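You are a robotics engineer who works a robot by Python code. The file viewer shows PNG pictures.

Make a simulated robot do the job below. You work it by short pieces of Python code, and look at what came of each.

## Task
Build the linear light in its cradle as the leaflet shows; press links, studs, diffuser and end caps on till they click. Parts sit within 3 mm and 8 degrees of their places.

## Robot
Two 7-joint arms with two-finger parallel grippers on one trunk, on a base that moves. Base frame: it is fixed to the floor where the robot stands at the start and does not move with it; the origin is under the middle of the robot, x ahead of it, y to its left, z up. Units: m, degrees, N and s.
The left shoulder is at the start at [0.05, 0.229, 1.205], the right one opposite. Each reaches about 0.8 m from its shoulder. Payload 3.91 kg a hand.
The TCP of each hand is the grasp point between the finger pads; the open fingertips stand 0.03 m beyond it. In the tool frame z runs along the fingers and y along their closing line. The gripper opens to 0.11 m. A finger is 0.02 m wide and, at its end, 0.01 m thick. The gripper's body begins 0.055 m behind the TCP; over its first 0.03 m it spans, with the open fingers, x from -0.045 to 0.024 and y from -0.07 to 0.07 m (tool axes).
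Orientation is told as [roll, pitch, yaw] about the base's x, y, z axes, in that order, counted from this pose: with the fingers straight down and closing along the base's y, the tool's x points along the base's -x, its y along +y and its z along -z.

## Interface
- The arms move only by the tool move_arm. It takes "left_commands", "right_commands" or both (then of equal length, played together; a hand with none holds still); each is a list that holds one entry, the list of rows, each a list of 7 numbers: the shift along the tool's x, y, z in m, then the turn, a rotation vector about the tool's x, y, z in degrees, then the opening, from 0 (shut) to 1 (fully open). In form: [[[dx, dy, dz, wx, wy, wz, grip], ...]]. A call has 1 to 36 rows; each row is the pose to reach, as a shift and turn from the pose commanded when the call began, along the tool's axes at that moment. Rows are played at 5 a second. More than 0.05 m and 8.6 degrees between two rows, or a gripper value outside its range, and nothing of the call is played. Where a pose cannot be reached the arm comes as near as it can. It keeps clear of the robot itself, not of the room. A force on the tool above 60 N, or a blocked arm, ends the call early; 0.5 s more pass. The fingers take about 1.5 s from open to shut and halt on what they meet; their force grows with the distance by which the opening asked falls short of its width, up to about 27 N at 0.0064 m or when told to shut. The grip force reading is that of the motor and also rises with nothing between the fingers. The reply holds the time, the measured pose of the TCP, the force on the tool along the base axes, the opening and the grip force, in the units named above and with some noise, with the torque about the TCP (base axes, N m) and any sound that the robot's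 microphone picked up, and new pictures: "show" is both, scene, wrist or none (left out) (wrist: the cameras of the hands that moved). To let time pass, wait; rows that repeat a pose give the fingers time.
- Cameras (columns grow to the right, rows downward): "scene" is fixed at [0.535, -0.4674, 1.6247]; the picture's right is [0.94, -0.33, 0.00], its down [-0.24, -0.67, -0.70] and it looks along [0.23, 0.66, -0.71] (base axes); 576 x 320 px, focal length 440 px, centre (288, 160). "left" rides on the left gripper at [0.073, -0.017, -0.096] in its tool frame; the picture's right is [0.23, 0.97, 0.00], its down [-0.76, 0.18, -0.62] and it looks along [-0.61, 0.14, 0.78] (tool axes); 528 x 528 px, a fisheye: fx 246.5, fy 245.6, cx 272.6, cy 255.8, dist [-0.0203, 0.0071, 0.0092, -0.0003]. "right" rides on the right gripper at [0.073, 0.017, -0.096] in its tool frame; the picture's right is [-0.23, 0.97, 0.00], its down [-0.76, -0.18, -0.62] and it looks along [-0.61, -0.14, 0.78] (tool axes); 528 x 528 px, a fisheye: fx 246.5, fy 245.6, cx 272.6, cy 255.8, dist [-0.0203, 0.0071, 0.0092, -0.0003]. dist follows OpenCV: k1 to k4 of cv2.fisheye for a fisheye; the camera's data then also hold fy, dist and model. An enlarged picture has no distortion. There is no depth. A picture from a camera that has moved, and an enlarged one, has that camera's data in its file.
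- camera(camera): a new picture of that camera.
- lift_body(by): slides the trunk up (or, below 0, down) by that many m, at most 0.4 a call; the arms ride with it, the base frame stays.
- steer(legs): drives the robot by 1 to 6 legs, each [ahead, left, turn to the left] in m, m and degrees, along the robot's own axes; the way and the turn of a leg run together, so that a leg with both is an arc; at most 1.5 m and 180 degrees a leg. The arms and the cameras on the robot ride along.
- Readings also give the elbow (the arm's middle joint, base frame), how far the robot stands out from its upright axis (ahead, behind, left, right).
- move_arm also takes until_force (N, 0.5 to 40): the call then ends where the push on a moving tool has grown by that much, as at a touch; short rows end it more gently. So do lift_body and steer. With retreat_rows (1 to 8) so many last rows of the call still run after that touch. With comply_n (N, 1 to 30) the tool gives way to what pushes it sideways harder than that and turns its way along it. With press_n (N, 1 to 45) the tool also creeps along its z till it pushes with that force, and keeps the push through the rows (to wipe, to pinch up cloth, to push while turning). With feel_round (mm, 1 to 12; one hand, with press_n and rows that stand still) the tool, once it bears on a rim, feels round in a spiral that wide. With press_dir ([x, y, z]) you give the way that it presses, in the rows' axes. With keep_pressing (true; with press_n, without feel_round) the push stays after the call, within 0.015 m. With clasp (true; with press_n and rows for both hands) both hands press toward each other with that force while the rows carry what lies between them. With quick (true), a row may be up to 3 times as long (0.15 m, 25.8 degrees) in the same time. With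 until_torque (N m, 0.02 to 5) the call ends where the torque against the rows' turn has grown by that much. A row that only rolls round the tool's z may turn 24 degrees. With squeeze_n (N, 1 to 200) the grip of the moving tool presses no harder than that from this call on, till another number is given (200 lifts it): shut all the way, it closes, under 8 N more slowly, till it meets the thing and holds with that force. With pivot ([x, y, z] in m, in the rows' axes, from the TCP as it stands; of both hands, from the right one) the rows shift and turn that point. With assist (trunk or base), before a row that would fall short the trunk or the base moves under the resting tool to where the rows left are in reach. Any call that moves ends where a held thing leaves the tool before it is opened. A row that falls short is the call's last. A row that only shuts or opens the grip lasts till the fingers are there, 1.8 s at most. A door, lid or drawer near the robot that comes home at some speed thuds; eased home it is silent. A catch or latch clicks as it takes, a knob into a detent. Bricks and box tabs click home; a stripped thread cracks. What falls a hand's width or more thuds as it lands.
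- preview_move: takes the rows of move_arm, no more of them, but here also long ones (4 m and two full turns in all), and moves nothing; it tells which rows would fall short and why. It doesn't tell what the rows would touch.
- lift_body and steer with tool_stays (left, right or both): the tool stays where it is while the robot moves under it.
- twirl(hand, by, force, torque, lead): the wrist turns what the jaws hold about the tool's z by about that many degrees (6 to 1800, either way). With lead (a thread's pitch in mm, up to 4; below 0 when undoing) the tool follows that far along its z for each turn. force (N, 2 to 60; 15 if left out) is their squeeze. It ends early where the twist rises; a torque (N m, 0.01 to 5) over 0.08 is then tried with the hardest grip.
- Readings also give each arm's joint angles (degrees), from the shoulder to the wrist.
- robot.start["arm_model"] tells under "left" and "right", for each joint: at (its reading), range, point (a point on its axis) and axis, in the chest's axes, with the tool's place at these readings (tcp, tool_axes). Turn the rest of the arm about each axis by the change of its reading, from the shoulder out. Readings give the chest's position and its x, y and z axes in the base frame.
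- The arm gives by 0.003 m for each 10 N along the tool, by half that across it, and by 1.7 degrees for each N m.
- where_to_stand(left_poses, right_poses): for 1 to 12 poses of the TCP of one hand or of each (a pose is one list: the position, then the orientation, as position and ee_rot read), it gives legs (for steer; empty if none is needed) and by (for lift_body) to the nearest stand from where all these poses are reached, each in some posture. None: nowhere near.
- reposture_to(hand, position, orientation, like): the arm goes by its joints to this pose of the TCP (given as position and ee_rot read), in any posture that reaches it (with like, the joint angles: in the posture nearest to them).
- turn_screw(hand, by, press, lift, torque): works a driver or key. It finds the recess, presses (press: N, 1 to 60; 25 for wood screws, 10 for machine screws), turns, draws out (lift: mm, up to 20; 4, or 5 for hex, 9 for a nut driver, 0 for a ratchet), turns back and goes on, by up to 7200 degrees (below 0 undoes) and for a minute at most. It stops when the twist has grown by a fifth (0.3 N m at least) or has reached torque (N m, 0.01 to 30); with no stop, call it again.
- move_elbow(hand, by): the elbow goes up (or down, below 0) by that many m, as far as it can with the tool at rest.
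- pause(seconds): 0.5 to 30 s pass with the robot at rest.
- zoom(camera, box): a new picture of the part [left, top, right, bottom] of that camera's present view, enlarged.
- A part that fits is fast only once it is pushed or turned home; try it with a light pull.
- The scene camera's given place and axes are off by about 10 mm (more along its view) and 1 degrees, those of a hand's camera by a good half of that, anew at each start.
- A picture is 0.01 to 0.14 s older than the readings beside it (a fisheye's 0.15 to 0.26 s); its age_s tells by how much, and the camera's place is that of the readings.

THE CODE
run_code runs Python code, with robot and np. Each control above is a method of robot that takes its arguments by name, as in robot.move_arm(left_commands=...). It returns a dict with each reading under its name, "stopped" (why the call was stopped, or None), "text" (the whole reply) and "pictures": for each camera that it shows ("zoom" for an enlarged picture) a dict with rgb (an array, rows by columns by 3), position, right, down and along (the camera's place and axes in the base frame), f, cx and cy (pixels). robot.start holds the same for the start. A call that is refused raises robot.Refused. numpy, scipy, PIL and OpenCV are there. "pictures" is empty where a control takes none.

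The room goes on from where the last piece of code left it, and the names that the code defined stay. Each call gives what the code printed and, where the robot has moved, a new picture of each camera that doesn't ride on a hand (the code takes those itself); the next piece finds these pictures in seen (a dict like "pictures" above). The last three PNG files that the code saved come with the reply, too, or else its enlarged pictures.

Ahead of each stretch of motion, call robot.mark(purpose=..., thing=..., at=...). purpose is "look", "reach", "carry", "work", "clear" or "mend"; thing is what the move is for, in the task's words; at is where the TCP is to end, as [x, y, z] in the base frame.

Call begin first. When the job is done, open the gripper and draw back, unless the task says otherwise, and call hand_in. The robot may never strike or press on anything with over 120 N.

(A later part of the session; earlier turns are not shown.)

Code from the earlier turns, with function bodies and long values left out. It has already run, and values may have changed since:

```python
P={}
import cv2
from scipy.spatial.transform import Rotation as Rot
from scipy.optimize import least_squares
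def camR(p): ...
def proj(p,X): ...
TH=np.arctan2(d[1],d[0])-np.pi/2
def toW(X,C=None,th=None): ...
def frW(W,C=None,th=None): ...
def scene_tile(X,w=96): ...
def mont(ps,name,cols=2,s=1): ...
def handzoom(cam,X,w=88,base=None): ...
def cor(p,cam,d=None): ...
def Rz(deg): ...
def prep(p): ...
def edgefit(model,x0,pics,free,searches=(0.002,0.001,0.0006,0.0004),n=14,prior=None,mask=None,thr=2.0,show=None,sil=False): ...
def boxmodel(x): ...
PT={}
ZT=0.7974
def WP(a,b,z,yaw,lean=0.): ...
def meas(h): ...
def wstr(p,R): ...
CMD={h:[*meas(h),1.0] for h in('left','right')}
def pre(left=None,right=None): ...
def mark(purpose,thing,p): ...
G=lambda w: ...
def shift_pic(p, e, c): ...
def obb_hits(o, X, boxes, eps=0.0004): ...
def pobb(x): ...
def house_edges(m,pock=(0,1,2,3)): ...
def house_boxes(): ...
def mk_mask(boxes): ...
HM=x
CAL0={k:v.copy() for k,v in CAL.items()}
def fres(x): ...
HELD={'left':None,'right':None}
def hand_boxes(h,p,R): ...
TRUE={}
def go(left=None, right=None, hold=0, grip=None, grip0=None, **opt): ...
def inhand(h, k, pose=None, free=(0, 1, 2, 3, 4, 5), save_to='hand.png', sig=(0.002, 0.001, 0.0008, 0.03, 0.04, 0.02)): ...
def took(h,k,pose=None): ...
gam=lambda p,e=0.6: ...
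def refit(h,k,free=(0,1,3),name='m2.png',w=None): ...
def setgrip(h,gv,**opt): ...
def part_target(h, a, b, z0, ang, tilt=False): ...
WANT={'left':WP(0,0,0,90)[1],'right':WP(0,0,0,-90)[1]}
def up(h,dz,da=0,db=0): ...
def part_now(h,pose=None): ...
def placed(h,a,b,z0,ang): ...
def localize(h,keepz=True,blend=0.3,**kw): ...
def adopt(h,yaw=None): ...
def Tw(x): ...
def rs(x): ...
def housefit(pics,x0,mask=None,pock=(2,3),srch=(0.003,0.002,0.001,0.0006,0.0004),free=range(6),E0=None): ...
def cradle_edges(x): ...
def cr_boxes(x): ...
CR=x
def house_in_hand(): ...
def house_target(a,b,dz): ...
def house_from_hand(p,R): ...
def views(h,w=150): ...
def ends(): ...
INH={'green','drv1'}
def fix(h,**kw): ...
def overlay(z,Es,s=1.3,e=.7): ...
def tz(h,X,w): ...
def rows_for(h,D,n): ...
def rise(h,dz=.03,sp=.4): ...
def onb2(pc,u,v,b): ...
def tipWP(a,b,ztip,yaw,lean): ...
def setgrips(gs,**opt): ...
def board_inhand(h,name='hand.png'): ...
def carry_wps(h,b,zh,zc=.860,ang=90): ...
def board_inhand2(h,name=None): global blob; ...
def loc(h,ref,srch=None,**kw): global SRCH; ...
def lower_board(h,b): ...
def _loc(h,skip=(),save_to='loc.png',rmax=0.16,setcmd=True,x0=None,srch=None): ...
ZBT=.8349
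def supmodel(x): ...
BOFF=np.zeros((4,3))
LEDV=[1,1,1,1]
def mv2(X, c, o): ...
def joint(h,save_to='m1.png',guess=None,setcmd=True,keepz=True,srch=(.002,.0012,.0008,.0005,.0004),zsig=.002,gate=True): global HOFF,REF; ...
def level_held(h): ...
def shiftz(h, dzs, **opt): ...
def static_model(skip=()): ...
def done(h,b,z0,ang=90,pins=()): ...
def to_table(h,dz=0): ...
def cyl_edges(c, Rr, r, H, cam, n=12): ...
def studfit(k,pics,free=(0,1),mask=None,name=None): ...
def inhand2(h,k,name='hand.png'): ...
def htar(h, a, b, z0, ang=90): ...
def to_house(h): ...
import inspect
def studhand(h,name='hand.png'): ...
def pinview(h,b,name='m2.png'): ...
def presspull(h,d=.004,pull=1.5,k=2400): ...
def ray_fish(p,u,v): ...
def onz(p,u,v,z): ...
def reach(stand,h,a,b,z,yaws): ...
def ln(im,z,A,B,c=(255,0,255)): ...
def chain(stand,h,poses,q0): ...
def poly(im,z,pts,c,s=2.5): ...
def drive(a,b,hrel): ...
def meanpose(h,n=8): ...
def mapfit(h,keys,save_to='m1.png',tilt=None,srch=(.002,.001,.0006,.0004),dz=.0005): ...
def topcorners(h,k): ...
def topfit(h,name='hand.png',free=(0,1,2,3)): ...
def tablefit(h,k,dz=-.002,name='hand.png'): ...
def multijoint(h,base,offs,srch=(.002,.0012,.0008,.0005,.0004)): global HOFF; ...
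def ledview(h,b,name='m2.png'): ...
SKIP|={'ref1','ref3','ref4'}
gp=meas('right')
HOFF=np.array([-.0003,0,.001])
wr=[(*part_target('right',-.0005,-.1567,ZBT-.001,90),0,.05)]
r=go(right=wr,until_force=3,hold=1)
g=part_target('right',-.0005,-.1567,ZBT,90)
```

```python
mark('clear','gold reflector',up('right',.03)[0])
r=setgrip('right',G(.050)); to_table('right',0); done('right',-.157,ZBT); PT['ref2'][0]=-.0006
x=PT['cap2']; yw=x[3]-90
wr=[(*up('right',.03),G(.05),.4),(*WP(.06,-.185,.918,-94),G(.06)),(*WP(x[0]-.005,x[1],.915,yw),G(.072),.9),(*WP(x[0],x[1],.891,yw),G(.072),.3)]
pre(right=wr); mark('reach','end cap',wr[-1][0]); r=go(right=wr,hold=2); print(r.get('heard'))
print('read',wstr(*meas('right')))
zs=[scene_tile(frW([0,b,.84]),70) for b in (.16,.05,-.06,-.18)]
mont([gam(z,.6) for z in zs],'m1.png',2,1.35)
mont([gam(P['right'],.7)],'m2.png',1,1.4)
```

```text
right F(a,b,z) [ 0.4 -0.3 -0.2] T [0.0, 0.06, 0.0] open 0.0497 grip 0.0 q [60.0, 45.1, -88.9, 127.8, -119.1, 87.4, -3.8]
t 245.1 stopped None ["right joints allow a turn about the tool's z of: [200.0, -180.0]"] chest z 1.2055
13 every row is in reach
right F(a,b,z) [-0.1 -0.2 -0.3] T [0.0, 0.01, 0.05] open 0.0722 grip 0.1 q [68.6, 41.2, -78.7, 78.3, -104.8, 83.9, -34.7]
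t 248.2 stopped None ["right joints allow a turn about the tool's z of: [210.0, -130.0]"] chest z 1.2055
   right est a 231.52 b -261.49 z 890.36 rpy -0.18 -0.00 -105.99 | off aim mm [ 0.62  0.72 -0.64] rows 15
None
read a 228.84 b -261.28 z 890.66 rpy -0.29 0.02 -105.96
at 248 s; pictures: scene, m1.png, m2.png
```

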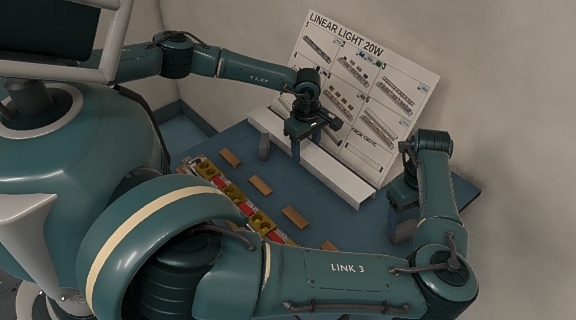

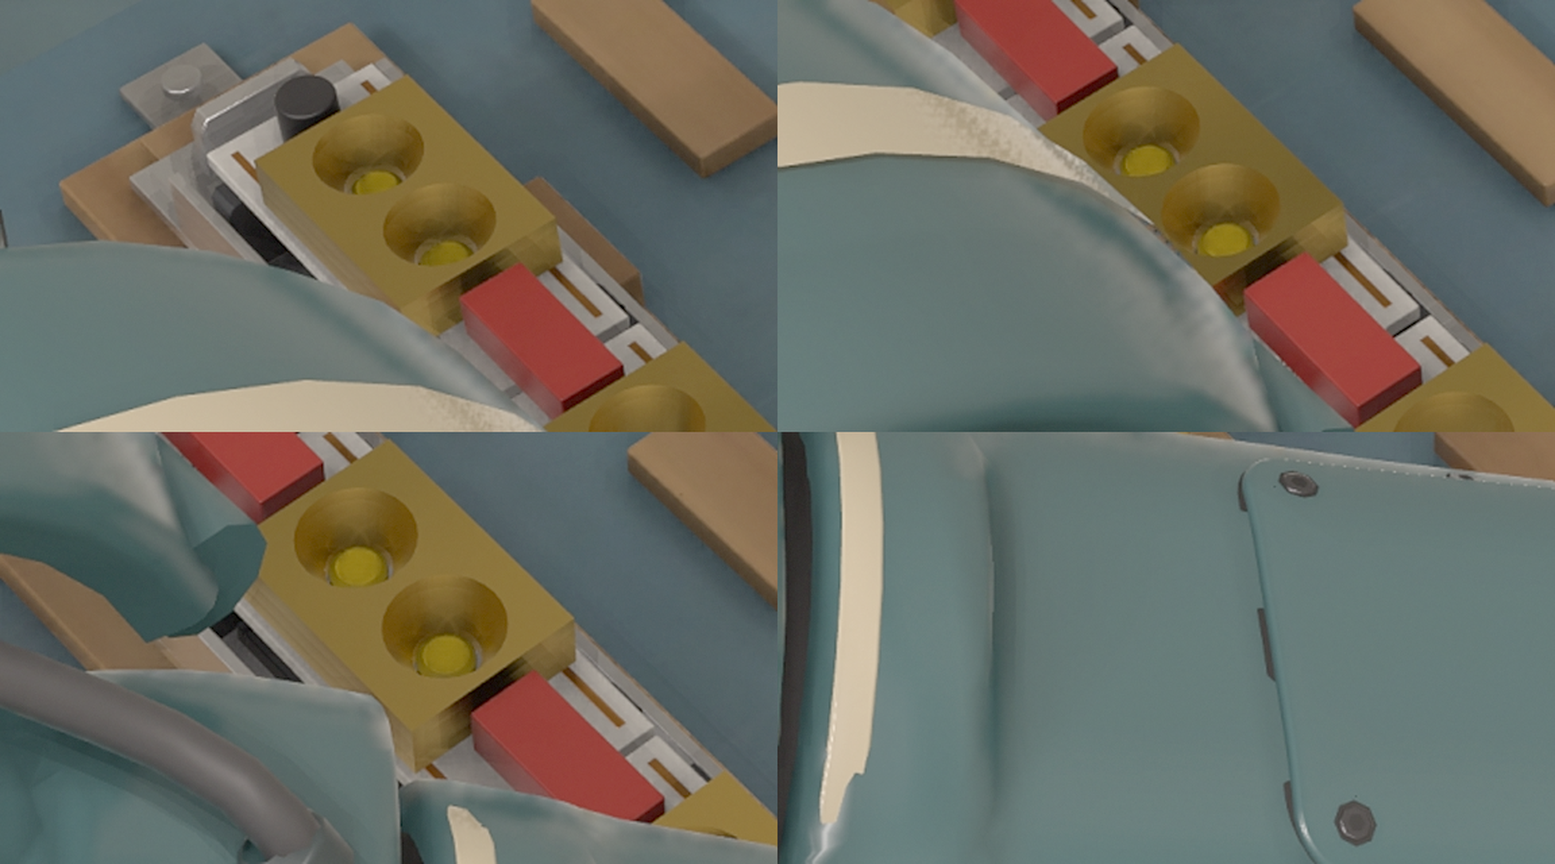

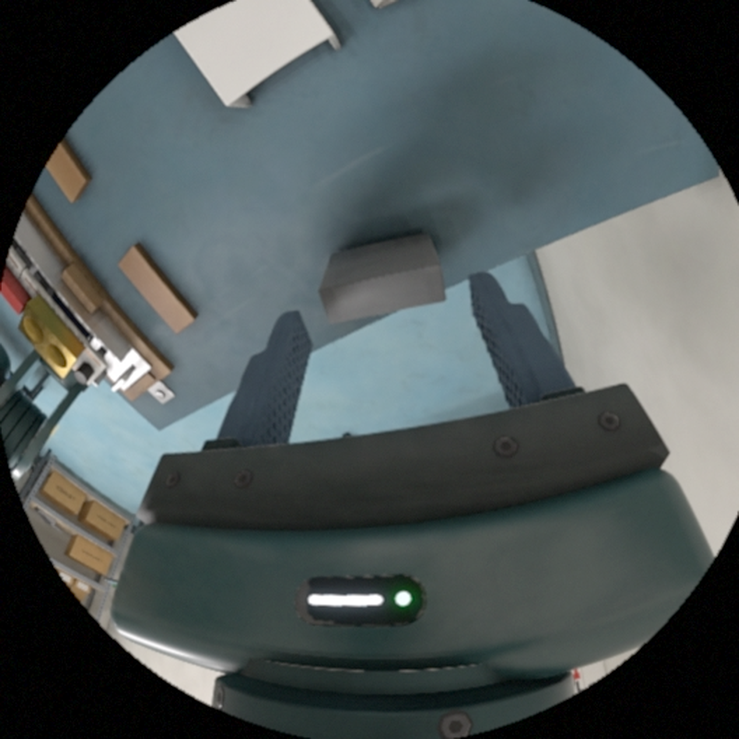

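```python
HL=HELD['left']; HELD['left']=None
gp=meas('right'); loc('right','table',guess=(gp[0]+Rz(np.degrees(TH))@np.array([.0025,-.001,-.0013]),gp[1]),gate=False,setcmd=False,rmax=.2,save_to='right.png',srch=(.002,.0015,.001,.0006,.0004))
refit('right','cap2',name=None); HELD['left']=HL
z1=tz('right',frW([.243,-.145,.815]),110); z2=tz('right',frW([0,-.21,.825]),88); z3=tz('right',frW([.231,-.262,.825]),120)
mont([gam(z1,.7),gam(z2,.7),overlay(z3,boxmodel(PT['cap2']),1,.5)],'m1.png',3,1.05)
```

```text
right true a 233.28 b -262.32 z 890.36 rpy -1.00 -0.31 -105.95 | true-read [ 4.44 -1.04 -0.31] true-cmd [ 2.37 -0.11 -0.64] n 189 0.75 0.124 pins [] []
cap2 [ 230.92 -262.18  797.4   -15.31] change [0.02 0.03 0.   0.64] 96 0.99 0.107
at 248 s; pictures: right.png, m1.png
```

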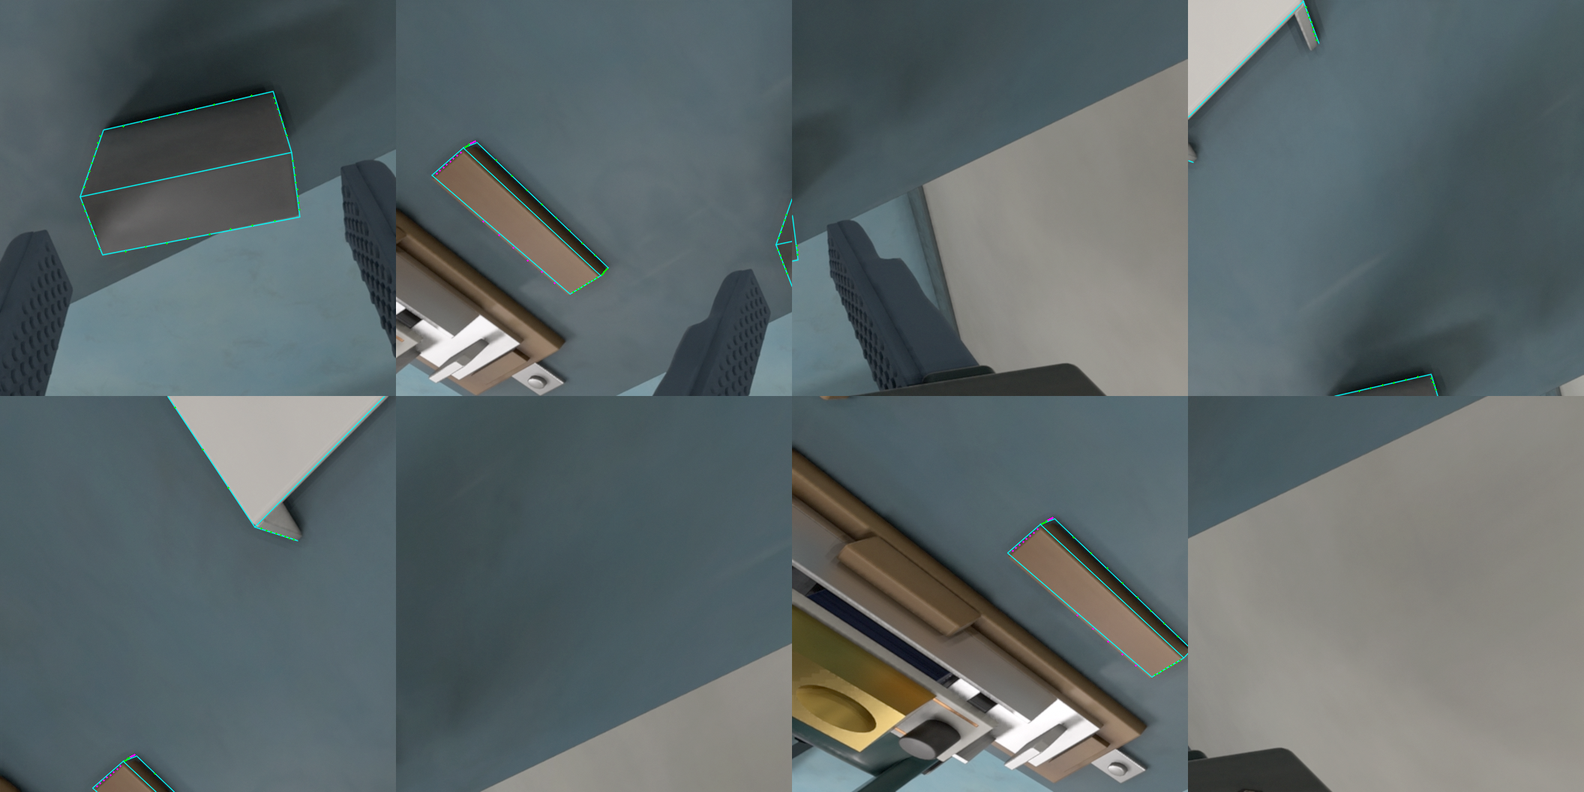

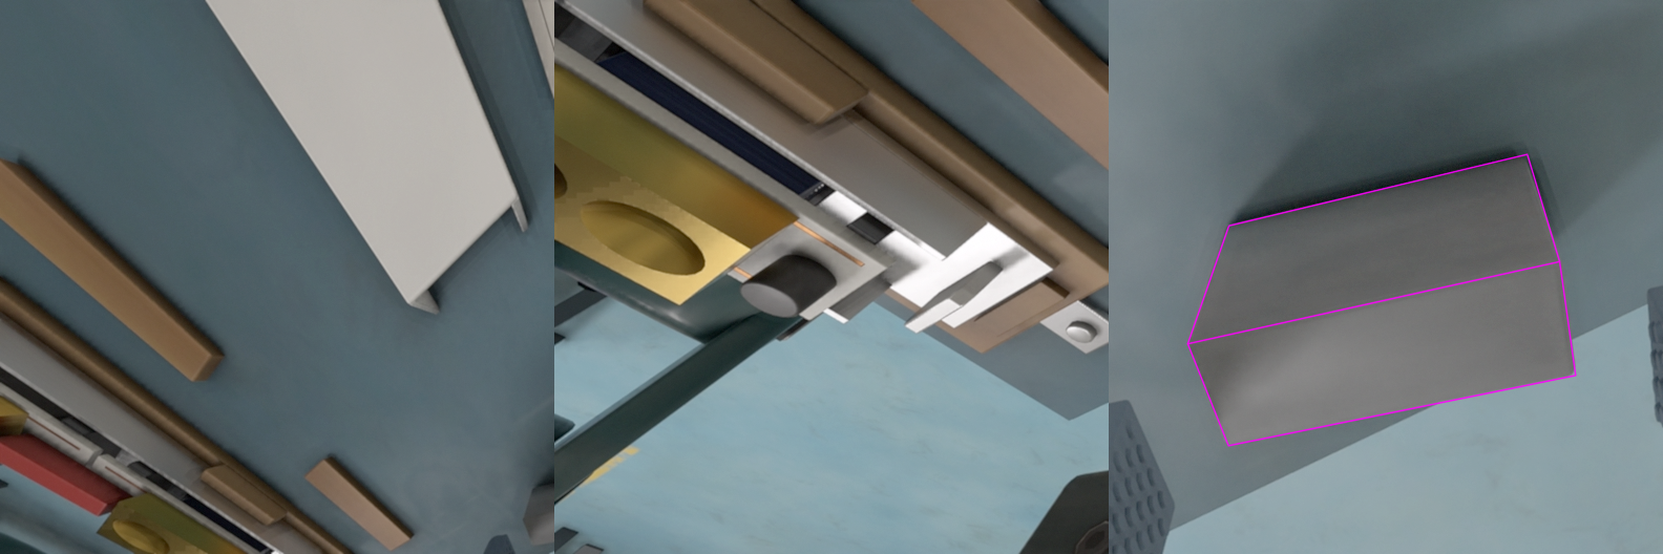

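```python
p,R=TRUE['right']; x=PT['cap2']; top=frW([x[0],x[1],x[2]+x[6]]); rel=R.T@(top-p); print('cap top in tool',rel*1e3)
CMD['right'][0]=top-CMD['right'][1]@rel; print(wstr(*CMD['right'][:2]))
wr=[(*WP(x[0],x[1],.885,x[3]-90),G(.072),.1),(*WP(x[0],x[1],.8586,x[3]-90),G(.072),.15)]
p,R=TRUE['left']; CMD['left'][0]=p.copy(); CMD['left'][1]=Rot.from_rotvec(Rot.from_matrix(R@CMD['left'][1].T).as_rotvec()*[.7,.7,1]).as_matrix()@CMD['left'][1]
print(WANT['left'].round(3))
def dtar(a,b,z0):
    p,R=part_target('left',a,b,z0,90,tilt=True); return mv2(p,frW([0,0,0]),HOFF),Rz(np.degrees(HOFF[2]))@R
wl=[(*up('left',.068),0,.45),(*dtar(.12,.035,.868),0,.7),(*dtar(0,0,.868),0,.6),(*dtar(0,0,.853),0,.15)]
print(wstr(*wl[-1][:2])); pre(left=wl,right=wr)
mark('carry','diffuser',wl[-1][0]); r=go(left=wl,right=wr,hold=2); print(r.get('heard'))
print('read',wstr(*meas('left')))
mont([gam(P['left'],.7),gam(robot.camera(camera='right')['pictures']['right'],.7)],'m1.png',2,1.4)
```

```text
cap top in tool [-0.2733 -1.5151 44.8108]
a 232.45 b -262.34 z 890.39 rpy 0.00 0.00 -105.96
[[ 0.343 -0.939  0.   ]
 [-0.939 -0.343  0.   ]
 [ 0.     0.    -1.   ]]
a -0.21 b -0.34 z 894.21 rpy 0.09 0.24 90.31
18 every row is in reach
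left F(a,b,z) [-0.5 -0.8 -0.7] T [-0.01, -0.01, -0.02] open 0.0575 grip 26.5 q [74.9, 19.4, -99.3, 115.8, -109.3, 83.5, 6.0]
right F(a,b,z) [-0.4  0.1 -0.3] T [-0.04, 0.0, -0.03] open 0.0722 grip 0.2 q [65.9, 40.1, -79.7, 76.1, -106.3, 80.4, -35.8]
t 252.3 stopped None ["left joints allow a turn about the tool's z of: [180.0, -180.0]", "right joints allow a turn about the tool's z of: [210.0, -130.0]"] chest z 1.2055
   left est a -1.03 b -0.25 z 895.08 rpy 0.09 0.27 90.16 | off aim mm [-0.82  0.1   0.86] rows 20
   right est a 232.11 b -260.89 z 859.66 rpy -0.93 -0.17 -105.47 | off aim mm [1.18 1.29 1.06] rows 20
None
read a -2.09 b -0.32 z 895.07 rpy -0.20 0.29 90.12
at 252 s; pictures: scene, m1.png
```

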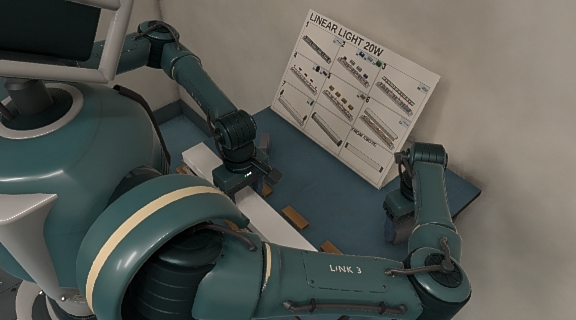

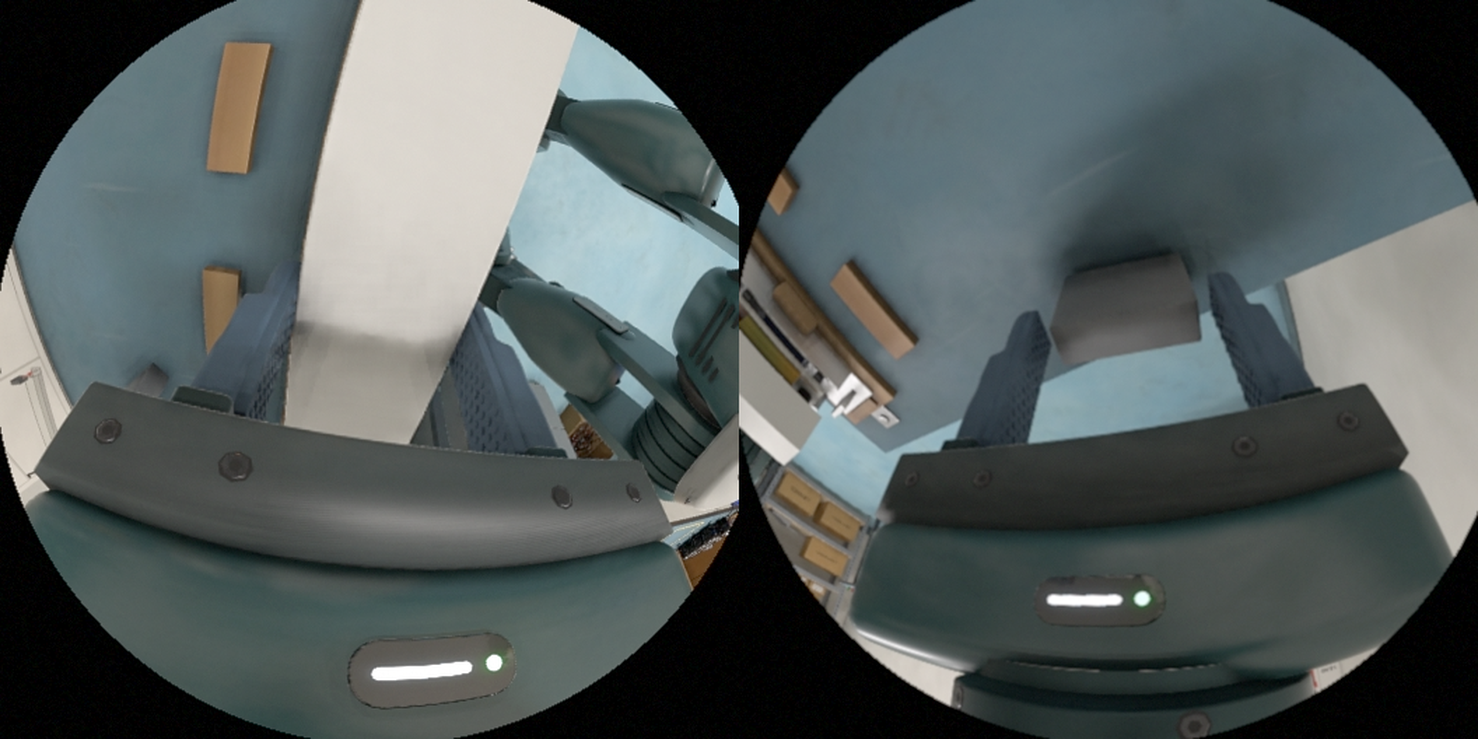

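```python
gp=meas('left'); loc('left','table',guess=(gp[0]+Rz(np.degrees(TH))@np.array([.0015,-.0005,-.001]),gp[1]),gate=False,setcmd=False,rmax=.24,save_to='left.png',srch=(.002,.0015,.001,.0006,.0004))
part_now('left')
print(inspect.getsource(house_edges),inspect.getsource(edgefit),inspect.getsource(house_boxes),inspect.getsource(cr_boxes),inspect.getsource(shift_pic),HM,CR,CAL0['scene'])
zs=[cor(scene_tile(frW([0,b,.84]),96),'scene',CAL0['scene']) for b in (.19,-.05)]
z2=cor(handzoom('right',frW([0,-.2,.835]),88,cor(robot.camera(camera='right')['pictures']['right'],'right')),'right')
mont([gam(z,.6) for z in zs],'m1.png',2,1.35); mont([gam(z2,.6)],'m2.png',1,1.8)
```

```text
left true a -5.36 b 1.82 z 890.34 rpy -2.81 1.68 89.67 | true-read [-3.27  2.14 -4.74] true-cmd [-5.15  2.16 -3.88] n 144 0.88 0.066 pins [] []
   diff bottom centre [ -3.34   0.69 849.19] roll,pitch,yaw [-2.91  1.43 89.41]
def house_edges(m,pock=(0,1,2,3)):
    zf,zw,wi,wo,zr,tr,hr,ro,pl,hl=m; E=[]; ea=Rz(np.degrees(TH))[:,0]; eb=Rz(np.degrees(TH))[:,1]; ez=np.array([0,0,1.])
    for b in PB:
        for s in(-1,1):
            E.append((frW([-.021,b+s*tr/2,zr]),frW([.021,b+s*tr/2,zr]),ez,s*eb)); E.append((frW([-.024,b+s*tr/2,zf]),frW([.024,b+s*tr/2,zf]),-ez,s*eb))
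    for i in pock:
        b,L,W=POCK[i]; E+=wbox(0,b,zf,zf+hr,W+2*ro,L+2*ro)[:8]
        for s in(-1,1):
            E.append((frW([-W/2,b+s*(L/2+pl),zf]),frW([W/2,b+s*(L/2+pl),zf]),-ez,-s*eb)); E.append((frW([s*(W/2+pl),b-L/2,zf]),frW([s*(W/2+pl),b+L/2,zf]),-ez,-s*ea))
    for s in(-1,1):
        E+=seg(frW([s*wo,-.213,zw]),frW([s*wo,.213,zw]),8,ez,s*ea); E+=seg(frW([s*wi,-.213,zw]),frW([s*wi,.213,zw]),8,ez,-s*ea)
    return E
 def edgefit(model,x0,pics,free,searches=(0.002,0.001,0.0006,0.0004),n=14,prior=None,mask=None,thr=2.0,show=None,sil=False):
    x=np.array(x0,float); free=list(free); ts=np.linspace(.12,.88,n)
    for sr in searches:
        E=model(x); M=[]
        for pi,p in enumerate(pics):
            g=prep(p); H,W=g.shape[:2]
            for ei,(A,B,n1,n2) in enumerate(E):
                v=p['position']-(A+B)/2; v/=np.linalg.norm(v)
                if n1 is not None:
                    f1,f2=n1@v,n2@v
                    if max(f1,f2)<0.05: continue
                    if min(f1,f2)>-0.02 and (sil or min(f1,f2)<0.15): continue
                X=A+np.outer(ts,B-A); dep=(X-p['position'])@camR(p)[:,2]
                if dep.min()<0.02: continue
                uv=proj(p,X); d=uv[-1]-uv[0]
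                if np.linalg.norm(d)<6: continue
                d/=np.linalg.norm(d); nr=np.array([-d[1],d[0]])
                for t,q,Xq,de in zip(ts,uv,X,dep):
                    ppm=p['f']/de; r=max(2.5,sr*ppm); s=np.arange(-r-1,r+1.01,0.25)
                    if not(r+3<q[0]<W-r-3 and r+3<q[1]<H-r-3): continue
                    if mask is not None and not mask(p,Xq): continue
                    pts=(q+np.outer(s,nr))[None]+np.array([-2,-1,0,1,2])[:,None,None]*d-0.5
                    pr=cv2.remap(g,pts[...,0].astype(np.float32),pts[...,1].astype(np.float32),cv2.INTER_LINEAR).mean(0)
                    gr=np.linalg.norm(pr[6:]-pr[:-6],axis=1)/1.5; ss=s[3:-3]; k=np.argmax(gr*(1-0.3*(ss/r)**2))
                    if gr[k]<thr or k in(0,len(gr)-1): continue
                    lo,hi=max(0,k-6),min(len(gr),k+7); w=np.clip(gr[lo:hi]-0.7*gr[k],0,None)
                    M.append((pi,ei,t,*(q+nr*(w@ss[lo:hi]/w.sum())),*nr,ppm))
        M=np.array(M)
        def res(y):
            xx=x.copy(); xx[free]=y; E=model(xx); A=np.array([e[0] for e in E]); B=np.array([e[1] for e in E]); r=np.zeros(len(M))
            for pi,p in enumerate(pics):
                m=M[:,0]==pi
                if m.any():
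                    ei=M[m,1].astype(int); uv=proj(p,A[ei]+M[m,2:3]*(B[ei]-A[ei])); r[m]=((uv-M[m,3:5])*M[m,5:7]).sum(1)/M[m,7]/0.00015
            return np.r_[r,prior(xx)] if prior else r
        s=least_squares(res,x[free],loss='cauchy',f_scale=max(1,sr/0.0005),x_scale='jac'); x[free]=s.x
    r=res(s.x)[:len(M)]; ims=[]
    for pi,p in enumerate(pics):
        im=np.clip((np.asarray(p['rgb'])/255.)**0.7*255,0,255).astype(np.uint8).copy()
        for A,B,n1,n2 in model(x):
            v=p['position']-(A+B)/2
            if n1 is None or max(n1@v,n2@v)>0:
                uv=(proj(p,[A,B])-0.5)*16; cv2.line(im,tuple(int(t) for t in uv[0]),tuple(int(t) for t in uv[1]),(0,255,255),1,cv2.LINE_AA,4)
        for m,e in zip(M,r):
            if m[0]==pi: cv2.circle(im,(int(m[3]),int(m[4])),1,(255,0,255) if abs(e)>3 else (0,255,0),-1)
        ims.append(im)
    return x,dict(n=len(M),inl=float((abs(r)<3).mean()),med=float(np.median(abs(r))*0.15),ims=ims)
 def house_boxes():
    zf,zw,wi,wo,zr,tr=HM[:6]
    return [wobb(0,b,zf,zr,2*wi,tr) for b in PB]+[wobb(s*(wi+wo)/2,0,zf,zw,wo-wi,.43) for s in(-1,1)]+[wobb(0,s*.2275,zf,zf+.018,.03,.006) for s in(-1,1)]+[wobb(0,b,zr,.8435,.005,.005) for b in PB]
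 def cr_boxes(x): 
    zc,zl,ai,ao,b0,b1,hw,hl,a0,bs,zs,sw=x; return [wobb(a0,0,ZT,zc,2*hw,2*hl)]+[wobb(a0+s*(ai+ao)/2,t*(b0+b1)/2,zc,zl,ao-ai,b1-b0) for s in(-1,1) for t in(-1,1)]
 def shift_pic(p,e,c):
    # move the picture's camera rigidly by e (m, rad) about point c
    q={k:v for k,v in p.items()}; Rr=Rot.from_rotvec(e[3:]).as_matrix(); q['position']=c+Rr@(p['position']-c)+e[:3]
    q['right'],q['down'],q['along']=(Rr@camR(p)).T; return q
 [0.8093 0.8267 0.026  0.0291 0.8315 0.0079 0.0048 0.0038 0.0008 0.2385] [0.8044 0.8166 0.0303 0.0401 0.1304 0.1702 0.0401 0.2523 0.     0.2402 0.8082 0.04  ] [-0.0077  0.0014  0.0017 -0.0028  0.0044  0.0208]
at 252 s; pictures: left.png, m1.png, m2.png
```

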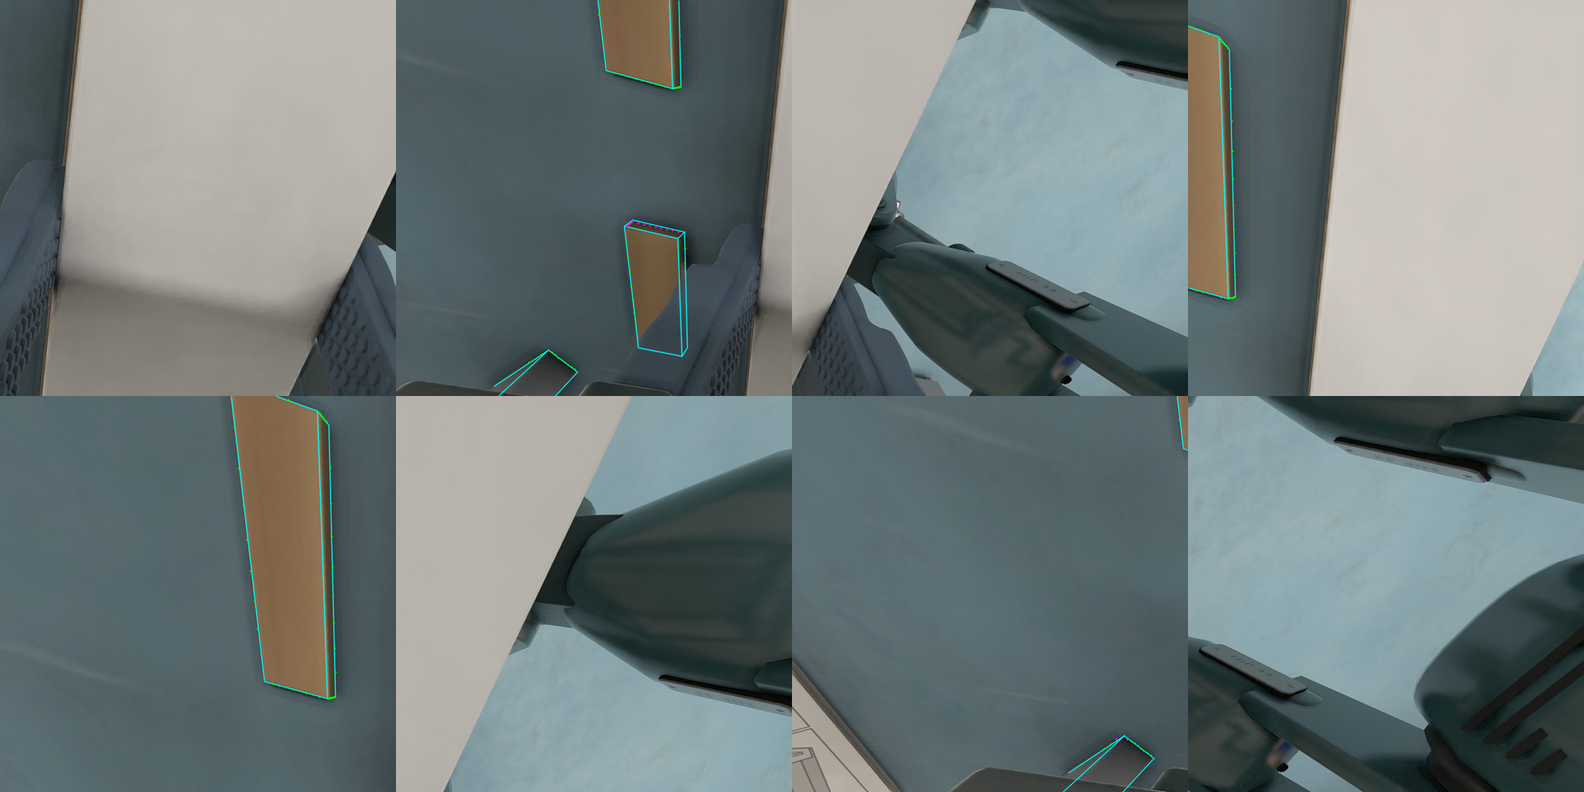

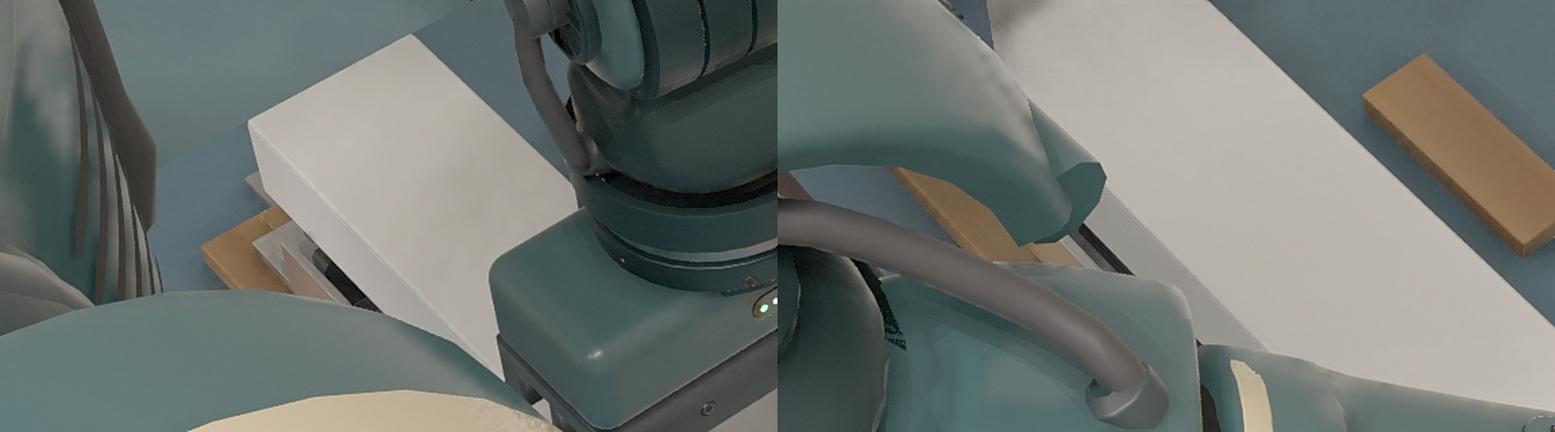

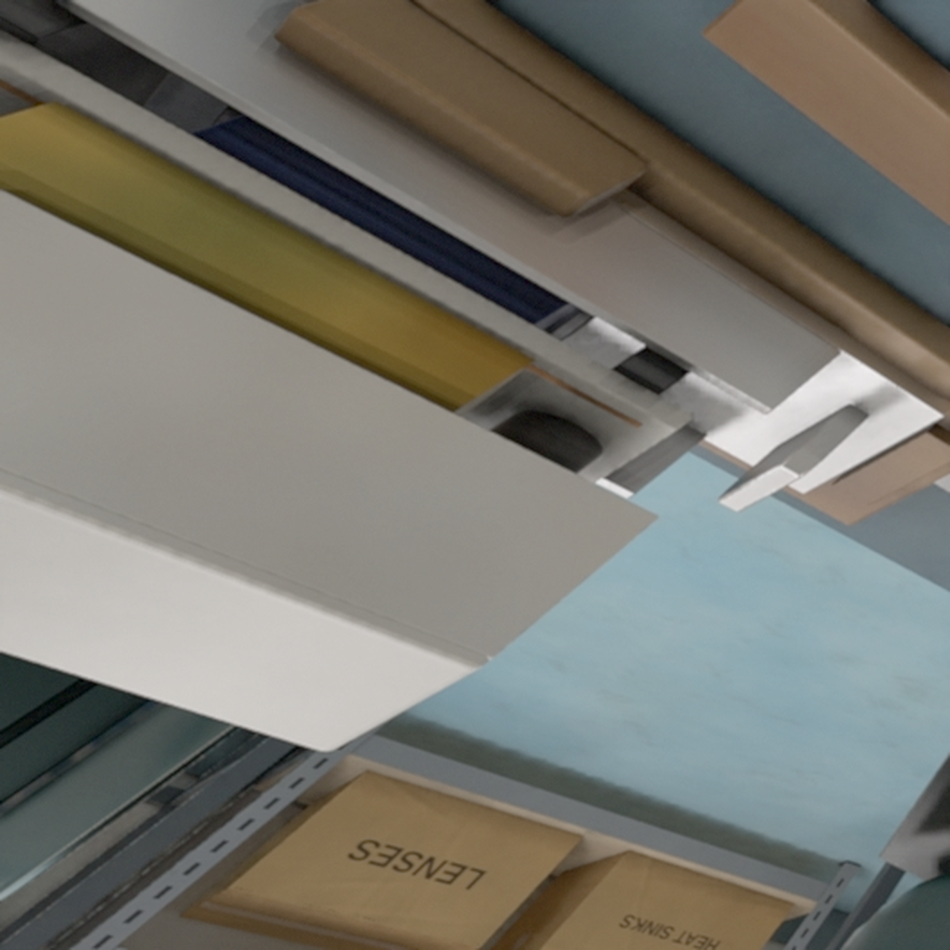

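```python
def edgefit2(model,x0,pics,grp,free,searches,prior,mask,n=8,thr=3,wts=None):
    x=np.array(x0,float); free=list(free); ts=np.linspace(.1,.9,n); gs=[prep(p) for p in pics]
    for sr in searches:
        E=model(x); M=[]
        for pi,p in enumerate(pics):
            g=gs[pi]; H,W=g.shape[:2]; A_,B_,V_=E[grp[pi]]
            for ei,(A,B) in enumerate(zip(A_,B_)):
                X=A+np.outer(ts,B-A); dep=(X-p['position'])@camR(p)[:,2]
                if dep.min()<0.02: continue
                uv=proj(p,X); d=uv[-1]-uv[0]
                if np.linalg.norm(d)<6: continue
                d/=np.linalg.norm(d); nr=np.array([-d[1],d[0]])
                for t,q,Xq,de in zip(ts,uv,X,dep):
                    ppm=p['f']/de; r=max(2.5,sr*ppm); s=np.arange(-r-1,r+1.01,0.25)
                    if not(r+3<q[0]<W-r-3 and r+3<q[1]<H-r-3) or not mask(x,grp[pi],p,Xq,q): continue
                    pts=(q+np.outer(s,nr))[None]+np.array([-2,-1,0,1,2])[:,None,None]*d-0.5
                    pr=cv2.remap(g,pts[...,0].astype(np.float32),pts[...,1].astype(np.float32),cv2.INTER_LINEAR).mean(0)
                    gr=np.linalg.norm(pr[6:]-pr[:-6],axis=1)/1.5; ss=s[3:-3]; k=np.argmax(gr*(1-0.3*(ss/r)**2))
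                    if gr[k]<thr or k in(0,len(gr)-1): continue
                    lo,hi=max(0,k-6),min(len(gr),k+7); w=np.clip(gr[lo:hi]-0.7*gr[k],0,None)
                    M.append((pi,ei,t,*(q+nr*(w@ss[lo:hi]/w.sum())),*nr,ppm))
        M=np.array(M)
        def res(y):
            xx=x.copy(); xx[free]=y; E=model(xx); r=np.zeros(len(M))
            for pi,p in enumerate(pics):
                m=M[:,0]==pi
                if m.any():
                    A,B,_=E[grp[pi]]; ei=M[m,1].astype(int); uv=proj(p,A[ei]+M[m,2:3]*(B[ei]-A[ei])); r[m]=((uv-M[m,3:5])*M[m,5:7]).sum(1)/M[m,7]/0.0002
            fs=max(1,sr/.0006); r=np.sign(r)*fs*np.sqrt(np.log1p((r/fs)**2))
            return np.r_[r*.5,prior(xx)]
        s=least_squares(lambda y:res(y-1),x[free]+1,x_scale=1e-3,diff_step=1e-6); x[free]=s.x-1
    r=res(x[free])[:len(M)]*2; ims=[]; E=model(x)
    for pi,p in enumerate(pics):
        im=np.ascontiguousarray(gam(p,.6))
        for A,B in zip(*E[grp[pi]][:2]):
            if min((A-p['position'])@camR(p)[:,2],(B-p['position'])@camR(p)[:,2])<.02: continue
            uv=(proj(p,[A,B])-0.5)*16; cv2.line(im,tuple(int(t) for t in uv[0]),tuple(int(t) for t in uv[1]),(0,255,255),1,cv2.LINE_AA,4)
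        for m,e in zip(M,r):
            if m[0]==pi: cv2.circle(im,(int(m[3]),int(m[4])),1,(255,0,255) if abs(e)>1.5 else (0,255,0),-1)
        if im.shape[0]<528: im=np.pad(im[:,24:552],((104,104),(0,0),(0,0)))
        ims.append(im)
    try: sd=np.sqrt(np.diag(np.linalg.inv(s.jac.T@s.jac)))
    except Exception: sd=None
    return x,dict(n=[int((M[:,0]==i).sum()) for i in range(len(pics))],inl=float((abs(r)<1.5).mean()),ims=ims,sd=sd)
def sil_edges(E,cam):
    out=[]
    for A,B,n1,n2 in E:
        v=cam-(A+B)/2; v/=np.linalg.norm(v)
        if n1 is None or (max(n1@v,n2@v)>.05 and min(n1@v,n2@v)<-.02): out.append((A,B))
    return out
def lines(L): 
    out=[]
    for A,B in L:
        A,B=frW(A),frW(B); n=max(1,int(round(np.linalg.norm(A-B)/.04))); out+=[(A+(B-A)*i/n,A+(B-A)*(i+1)/n) for i in range(n)]
    return out
DX={}
def difit(save_to='m1.png',srch=(.002,.0012,.0007,.0004),dg=None):
    pl,Rl=meas('left'); pr,Rr_=meas('right'); bl=cor(P['left'],'left'); br=cor(P['right'],'right')
    pics=[cor(scene_tile(frW([0,b,.84]),96),'scene',CAL0['scene']) for b in (.19,-.03)]+[cor(scene_tile(frW([.09,b,.80]),96),'scene',CAL0['scene']) for b in (.14,)]
    pics+=[cor(handzoom('right',frW(X),w,br),'right') for X,w in(([0,-.2,.835],88),([.087,-.195,.80],88))]
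    vl=views('left'); pics+=[vl[0],vl[1],vl[3]]; grp=['s']*3+['r']*2+['l']*3
    cams={'s':pics[0]['position'],'r':pics[3]['position'],'l':pics[5]['position']}; piv={'s':cams['s'],'r':pr,'l':pl}
    zf,zw,wi,wo=HM[:4]; L,Wd,H=PT['diff'][4:7]; hl=.215; pe=.2385; c0=frW([0,0,0]); eb=Rz(np.degrees(TH))
    tab=[e for k in('sup1','sup2','sup3','sup4','cap1') if k not in INH and k not in {v[0] for v in HELD.values() if v} for e in boxmodel(PT[k])]
    hs={'s':lines([([-wi,-hl,zw],[-wi,hl,zw]),([-wo,-hl,.8054],[-wo,pe,.8054]),([-wo,pe,zf],[wo,pe,zf]),([-wo,hl,zf],[-wo,hl,zw])]),
        'r':lines([([wi,-hl,zw],[wi,hl,zw]),([wo,-pe,.8054],[wo,hl,.8054]),([-wo,-pe,zf],[wo,-pe,zf]),([wo,-hl,zf],[wo,-hl,zw]),([-wo,-hl,zf],[-wo,-pe,zf])]),'l':[]}
    zc=CR[0]; hw,hb=CR[6],CR[7]
    cr={'s':lines([([-hw,-hb,ZT],[-hw,hb,ZT]),([-hw,hb,zc],[hw,hb,zc])]),'r':lines([([hw,-hb,ZT],[hw,hb,ZT])]),'l':lines([([hw,-.12,zc],[hw,.12,zc])])}
    z0=0; ds={'s':lines([([-Wd/2,-L/2,0],[-Wd/2,L/2,0]),([Wd/2,-L/2,H],[Wd/2,L/2,H]),([-Wd/2,L/2,H],[Wd/2,L/2,H]),([-Wd/2,L/2,0],[-Wd/2,L/2,H])]),
        'r':lines([([Wd/2,-L/2,0],[Wd/2,L/2,0]),([-Wd/2,-L/2,H],[-Wd/2,L/2,H]),([-Wd/2,-L/2,H],[Wd/2,-L/2,H]),([Wd/2,-L/2,0],[Wd/2,-L/2,H])]),
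        'l':lines([([s*Wd/2,-.16,H],[s*Wd/2,.04,H]) for s in(-1,1)])}
    arr=lambda Ls:(np.array([e[0] for e in Ls]).reshape(-1,3),np.array([e[1] for e in Ls]).reshape(-1,3))
    ST_={g:arr(sil_edges(tab,cams[g])+cr[g]) for g in cams}; HS={g:arr(hs[g]) for g in cams}; DS={g:arr(ds[g]) for g in cams}
    # x: diffuser a,b,z, tilt about a, tilt about b, yaw (table frame) | housing 3 | scene rot 3 | right 6 | left 6
    _,c,Ri=HELD['left'] or (0,None,None)
    def dpose(x): return frW(x[:3]),eb@Rot.from_rotvec(x[3:6]).as_matrix()@eb.T
    def camx(x,g): return {'s':np.r_[0,0,0,x[9:12]],'r':x[12:18],'l':x[18:24]}[g]
    def model(x):
        pd,Rd=dpose(x); out={}
        for g in cams:
            e=camx(x,g); Rm=Rot.from_rotvec(e[3:]).as_matrix()
            f=lambda X:piv[g]+(X-piv[g]-e[:3])@Rm
            out[g]=tuple(f(np.vstack([ST_[g][i],mv2(HS[g][i],c0,x[6:9]) if len(HS[g][i]) else HS[g][i],pd+(DS[g][i]-c0)@Rd.T])) for i in(0,1))+(None,)
        return out
    def inh(x):
        e=x[18:24]; p,R=pl+e[:3],Rot.from_rotvec(e[3:]).as_matrix()@Rl; pd,Rd=dpose(x); return R.T@(pd+Rd@np.array([0,0,H/2])-p),R.T@Rd@Rz(np.degrees(TH)+PT['diff'][3])
    x0=np.zeros(24); x0[6:9]=HOFF; x0[9:12]=DX.get('s',0); x0[12:18]=DX.get('r',np.r_[eb@np.array([.003,-.001,-.001]),0,0,0]); x0[18:24]=DX.get('l',np.r_[eb@np.array([.0015,-.0003,-.001]),0,0,0])
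    if c is not None:
        pg,Rg=pl+x0[18:21],Rot.from_rotvec(x0[21:24]).as_matrix()@Rl; Rd=Rg@Ri@Rz(np.degrees(TH)+PT['diff'][3]).T
        x0[:3]=toW(pg+Rg@c-Rd@np.array([0,0,H/2])); x0[3:6]=Rot.from_matrix(eb.T@Rd@eb).as_rotvec()
    if dg is not None: x0[:6]=dg
    def prior(x):
        r=[(x[6:9]-x0[6:9])/[.0006,.0008,.002],x[9:12]/.002,(x[12:15]-x0[12:15])/.002,x[15:18]/.004,(x[18:21]-x0[18:21])/.002,x[21:24]/.003]
        if c is not None: cc,RR=inh(x); r+=[(cc-c)/[.0007,.0005,.0005],Rot.from_matrix(RR@Ri.T).as_rotvec()/[.002,.01,.003]]
        else: r+=[(x[:6]-x0[:6])/[.002,.002,.002,.01,.01,.01]]
        return np.concatenate(r)
    HBl=hand_boxes('left',pl,Rl)[:3]; HBr=hand_boxes('right',pr,Rr_)
    stat=[pobb(PT[k]) for k in('sup1','sup2','sup3','sup4')]+cr_boxes(CR)[1:]
    def mask(x,g,p,X,q):
        if g=='s':
            pt=p['rgb'][max(0,int(q[1])-6):int(q[1])+7,max(0,int(q[0])-6):int(q[0])+7].astype(float).reshape(-1,3)
            if ((pt[:,1]-pt[:,0]>6)&(pt[:,2]-pt[:,1]<4)).mean()>.2: return False
        pd,Rd=dpose(x); e=camx(x,g); f=lambda Y:piv[g]+e[:3]+Rot.from_rotvec(e[3:]).as_matrix()@(Y-piv[g])
        B=[(pd+Rd@np.array([0,0,H/2]),Rd@eb,np.array([Wd/2-.0006,L/2-.0006,H/2-.0006]))]+stat
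        return not(obb_hits(p['position'],X,HBl+(HBr if g=='r' else []))[0] or obb_hits(f(p['position']),f(X),B,eps=.0009)[0])
    x,inf=edgefit2(model,x0,pics,grp,range(24),srch,prior,mask)
    rel=x[:2]-x[6:8]; dy=x[5]-x[8]
    print('diffuser vs housing a,b',(rel*1e3).round(2),'z',round(x[2]*1e3,2),'tilt a,b',np.degrees(x[3:5]).round(2),'yaw',np.degrees(dy).round(2),'| ends L a,z',round((rel[0]-dy*.215)*1e3,2),round((x[2]+x[3]*.215)*1e3,2),'R a,z',round((rel[0]+dy*.215)*1e3,2),round((x[2]-x[3]*.215)*1e3,2))
    print('  housing',(x[6:9]*[1e3,1e3,57.3]).round(2),'scene',np.degrees(x[9:12]).round(3),'right',(eb.T@x[12:15]*1e3).round(1),np.degrees(x[15:18]).round(2),'left',(eb.T@x[18:21]*1e3).round(1),np.degrees(x[21:24]).round(2),inf['n'],round(inf['inl'],2)); print('  sd',(inf['sd'][:9]*[1e3,1e3,1e3,57,57,57,1e3,1e3,57]).round(2))
    if c is not None: cc,RR=inh(x); print('  in hand',(cc*1e3).round(2),np.degrees(Rot.from_matrix(RR@Ri.T).as_rotvec()).round(2))
    mont(inf['ims'],save_to,4,.8); return x
xd=difit()
```

```text
diffuser vs housing a,b [ 0.8  -1.38] z 852.18 tilt a,b [-0.32 -0.23] yaw 0.42 | ends L a,z -0.77 850.98 R a,z 2.37 853.39
  housing [-0.12  0.14 -0.2 ] scene [-0.011  0.062 -0.069] right [ 1.3 -1.2 -1.4] [-0.27 -0.28  0.08] left [ 2.8 -0.4 -1.6] [-0.1  -0.01  0.2 ] [53, 21, 9, 117, 86, 24, 71, 62] 0.88
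  sd [0.13 0.2  0.32 0.09 0.14 0.08 0.15 0.19 0.05]
  in hand [ 0.21  0.17 26.72] [-0.03  0.18 -0.2 ]
at 252 s; pictures: m1.png
```

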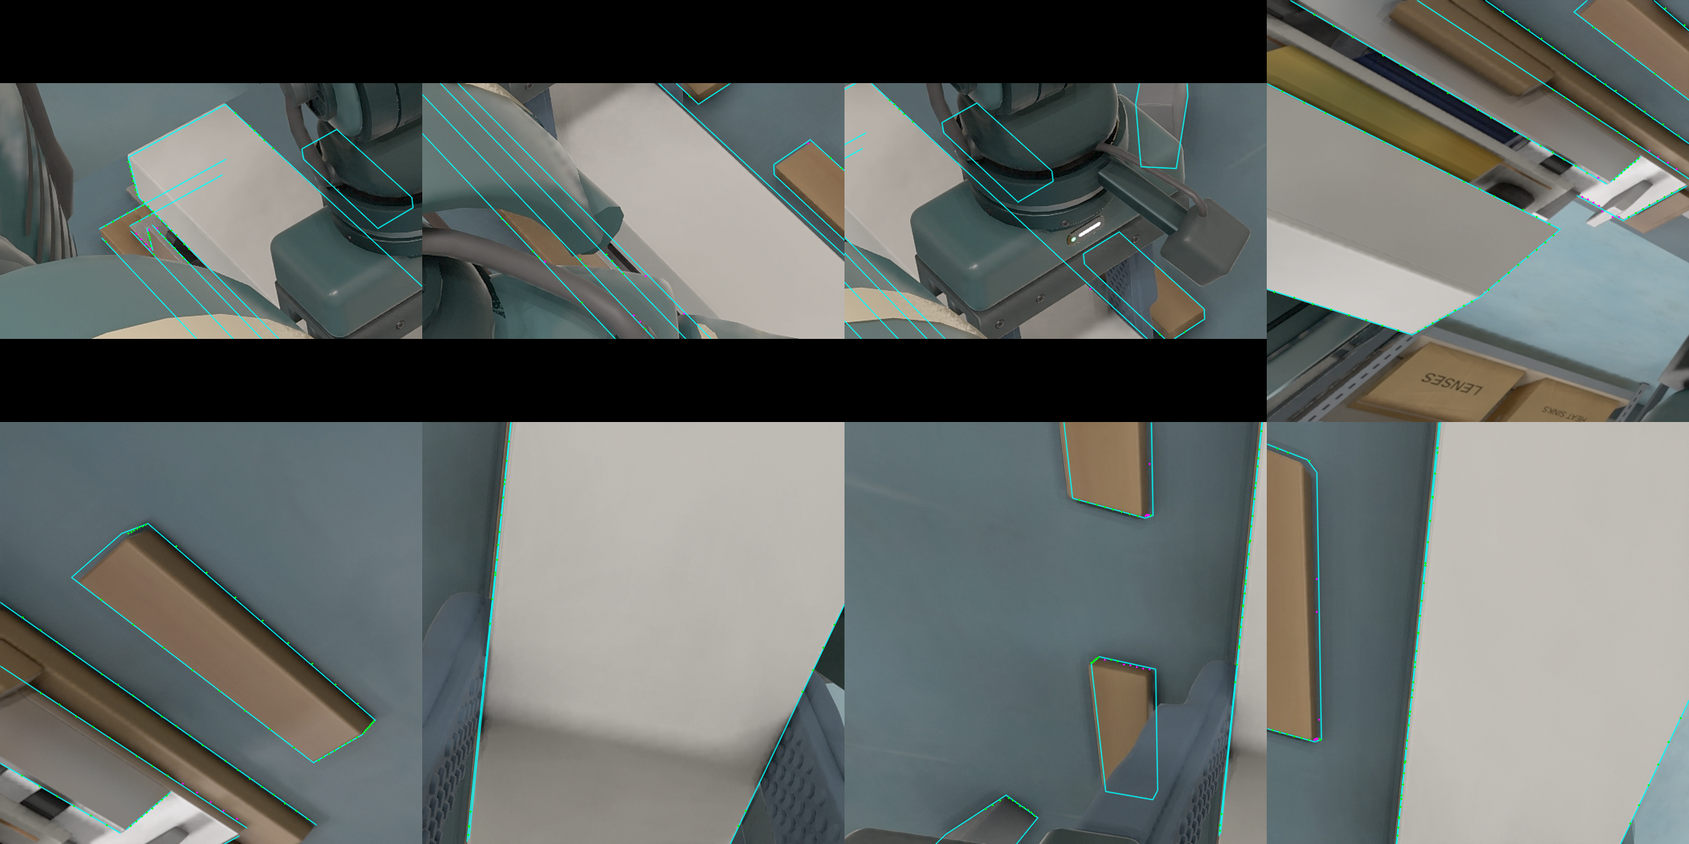

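```python
src=inspect.getsource(difit)
src=src.replace("'l':lines([([hw,-.12,zc],[hw,.12,zc])])","'l':[]").replace("stat=[pobb(PT[k]) for k in('sup1','sup2','sup3','sup4')]+cr_boxes(CR)[1:]","stat=cr_boxes(CR)[1:]")
src=src.replace("vl=views('left'); pics+=[vl[0],vl[1],vl[3]]","vl=views('left'); pics+=[vl[0],vl[1],vl[4]]")
import linecache
def redefine(src,tag):
    linecache.cache[tag]=(len(src),None,src.splitlines(True),tag); exec(compile(src,tag,'exec'),globals())
redefine(src,'difit2')
DX['l']=np.r_[Rz(np.degrees(TH))@np.array([.0012,-.0003,-.0012]),0,0,0]; DX['r']=np.r_[Rz(np.degrees(TH))@np.array([.003,-.001,-.001]),0,0,0]
xd=difit(srch=(.0015,.001,.0007,.0004))
```

```text
diffuser vs housing a,b [-1.33 -1.78] z 853.11 tilt a,b [-0.06 -0.24] yaw 0.03 | ends L a,z -1.43 852.89 R a,z -1.23 853.34
  housing [ 0.33  0.43 -0.02] scene [-0.013  0.013 -0.003] right [ 4.3 -0.9  1.3] [ 0.04 -0.34  0.04] left [ 1.  -0.6 -0.8] [-0.08 -0.    0.13] [49, 27, 12, 111, 92, 13, 67, 39] 0.9
  sd [0.15 0.18 0.23 0.07 0.15 0.06 0.15 0.17 0.05]
  in hand [ 0.28  0.05 26.62] [-0.03 -0.06 -0.06]
at 252 s; pictures: m1.png
```

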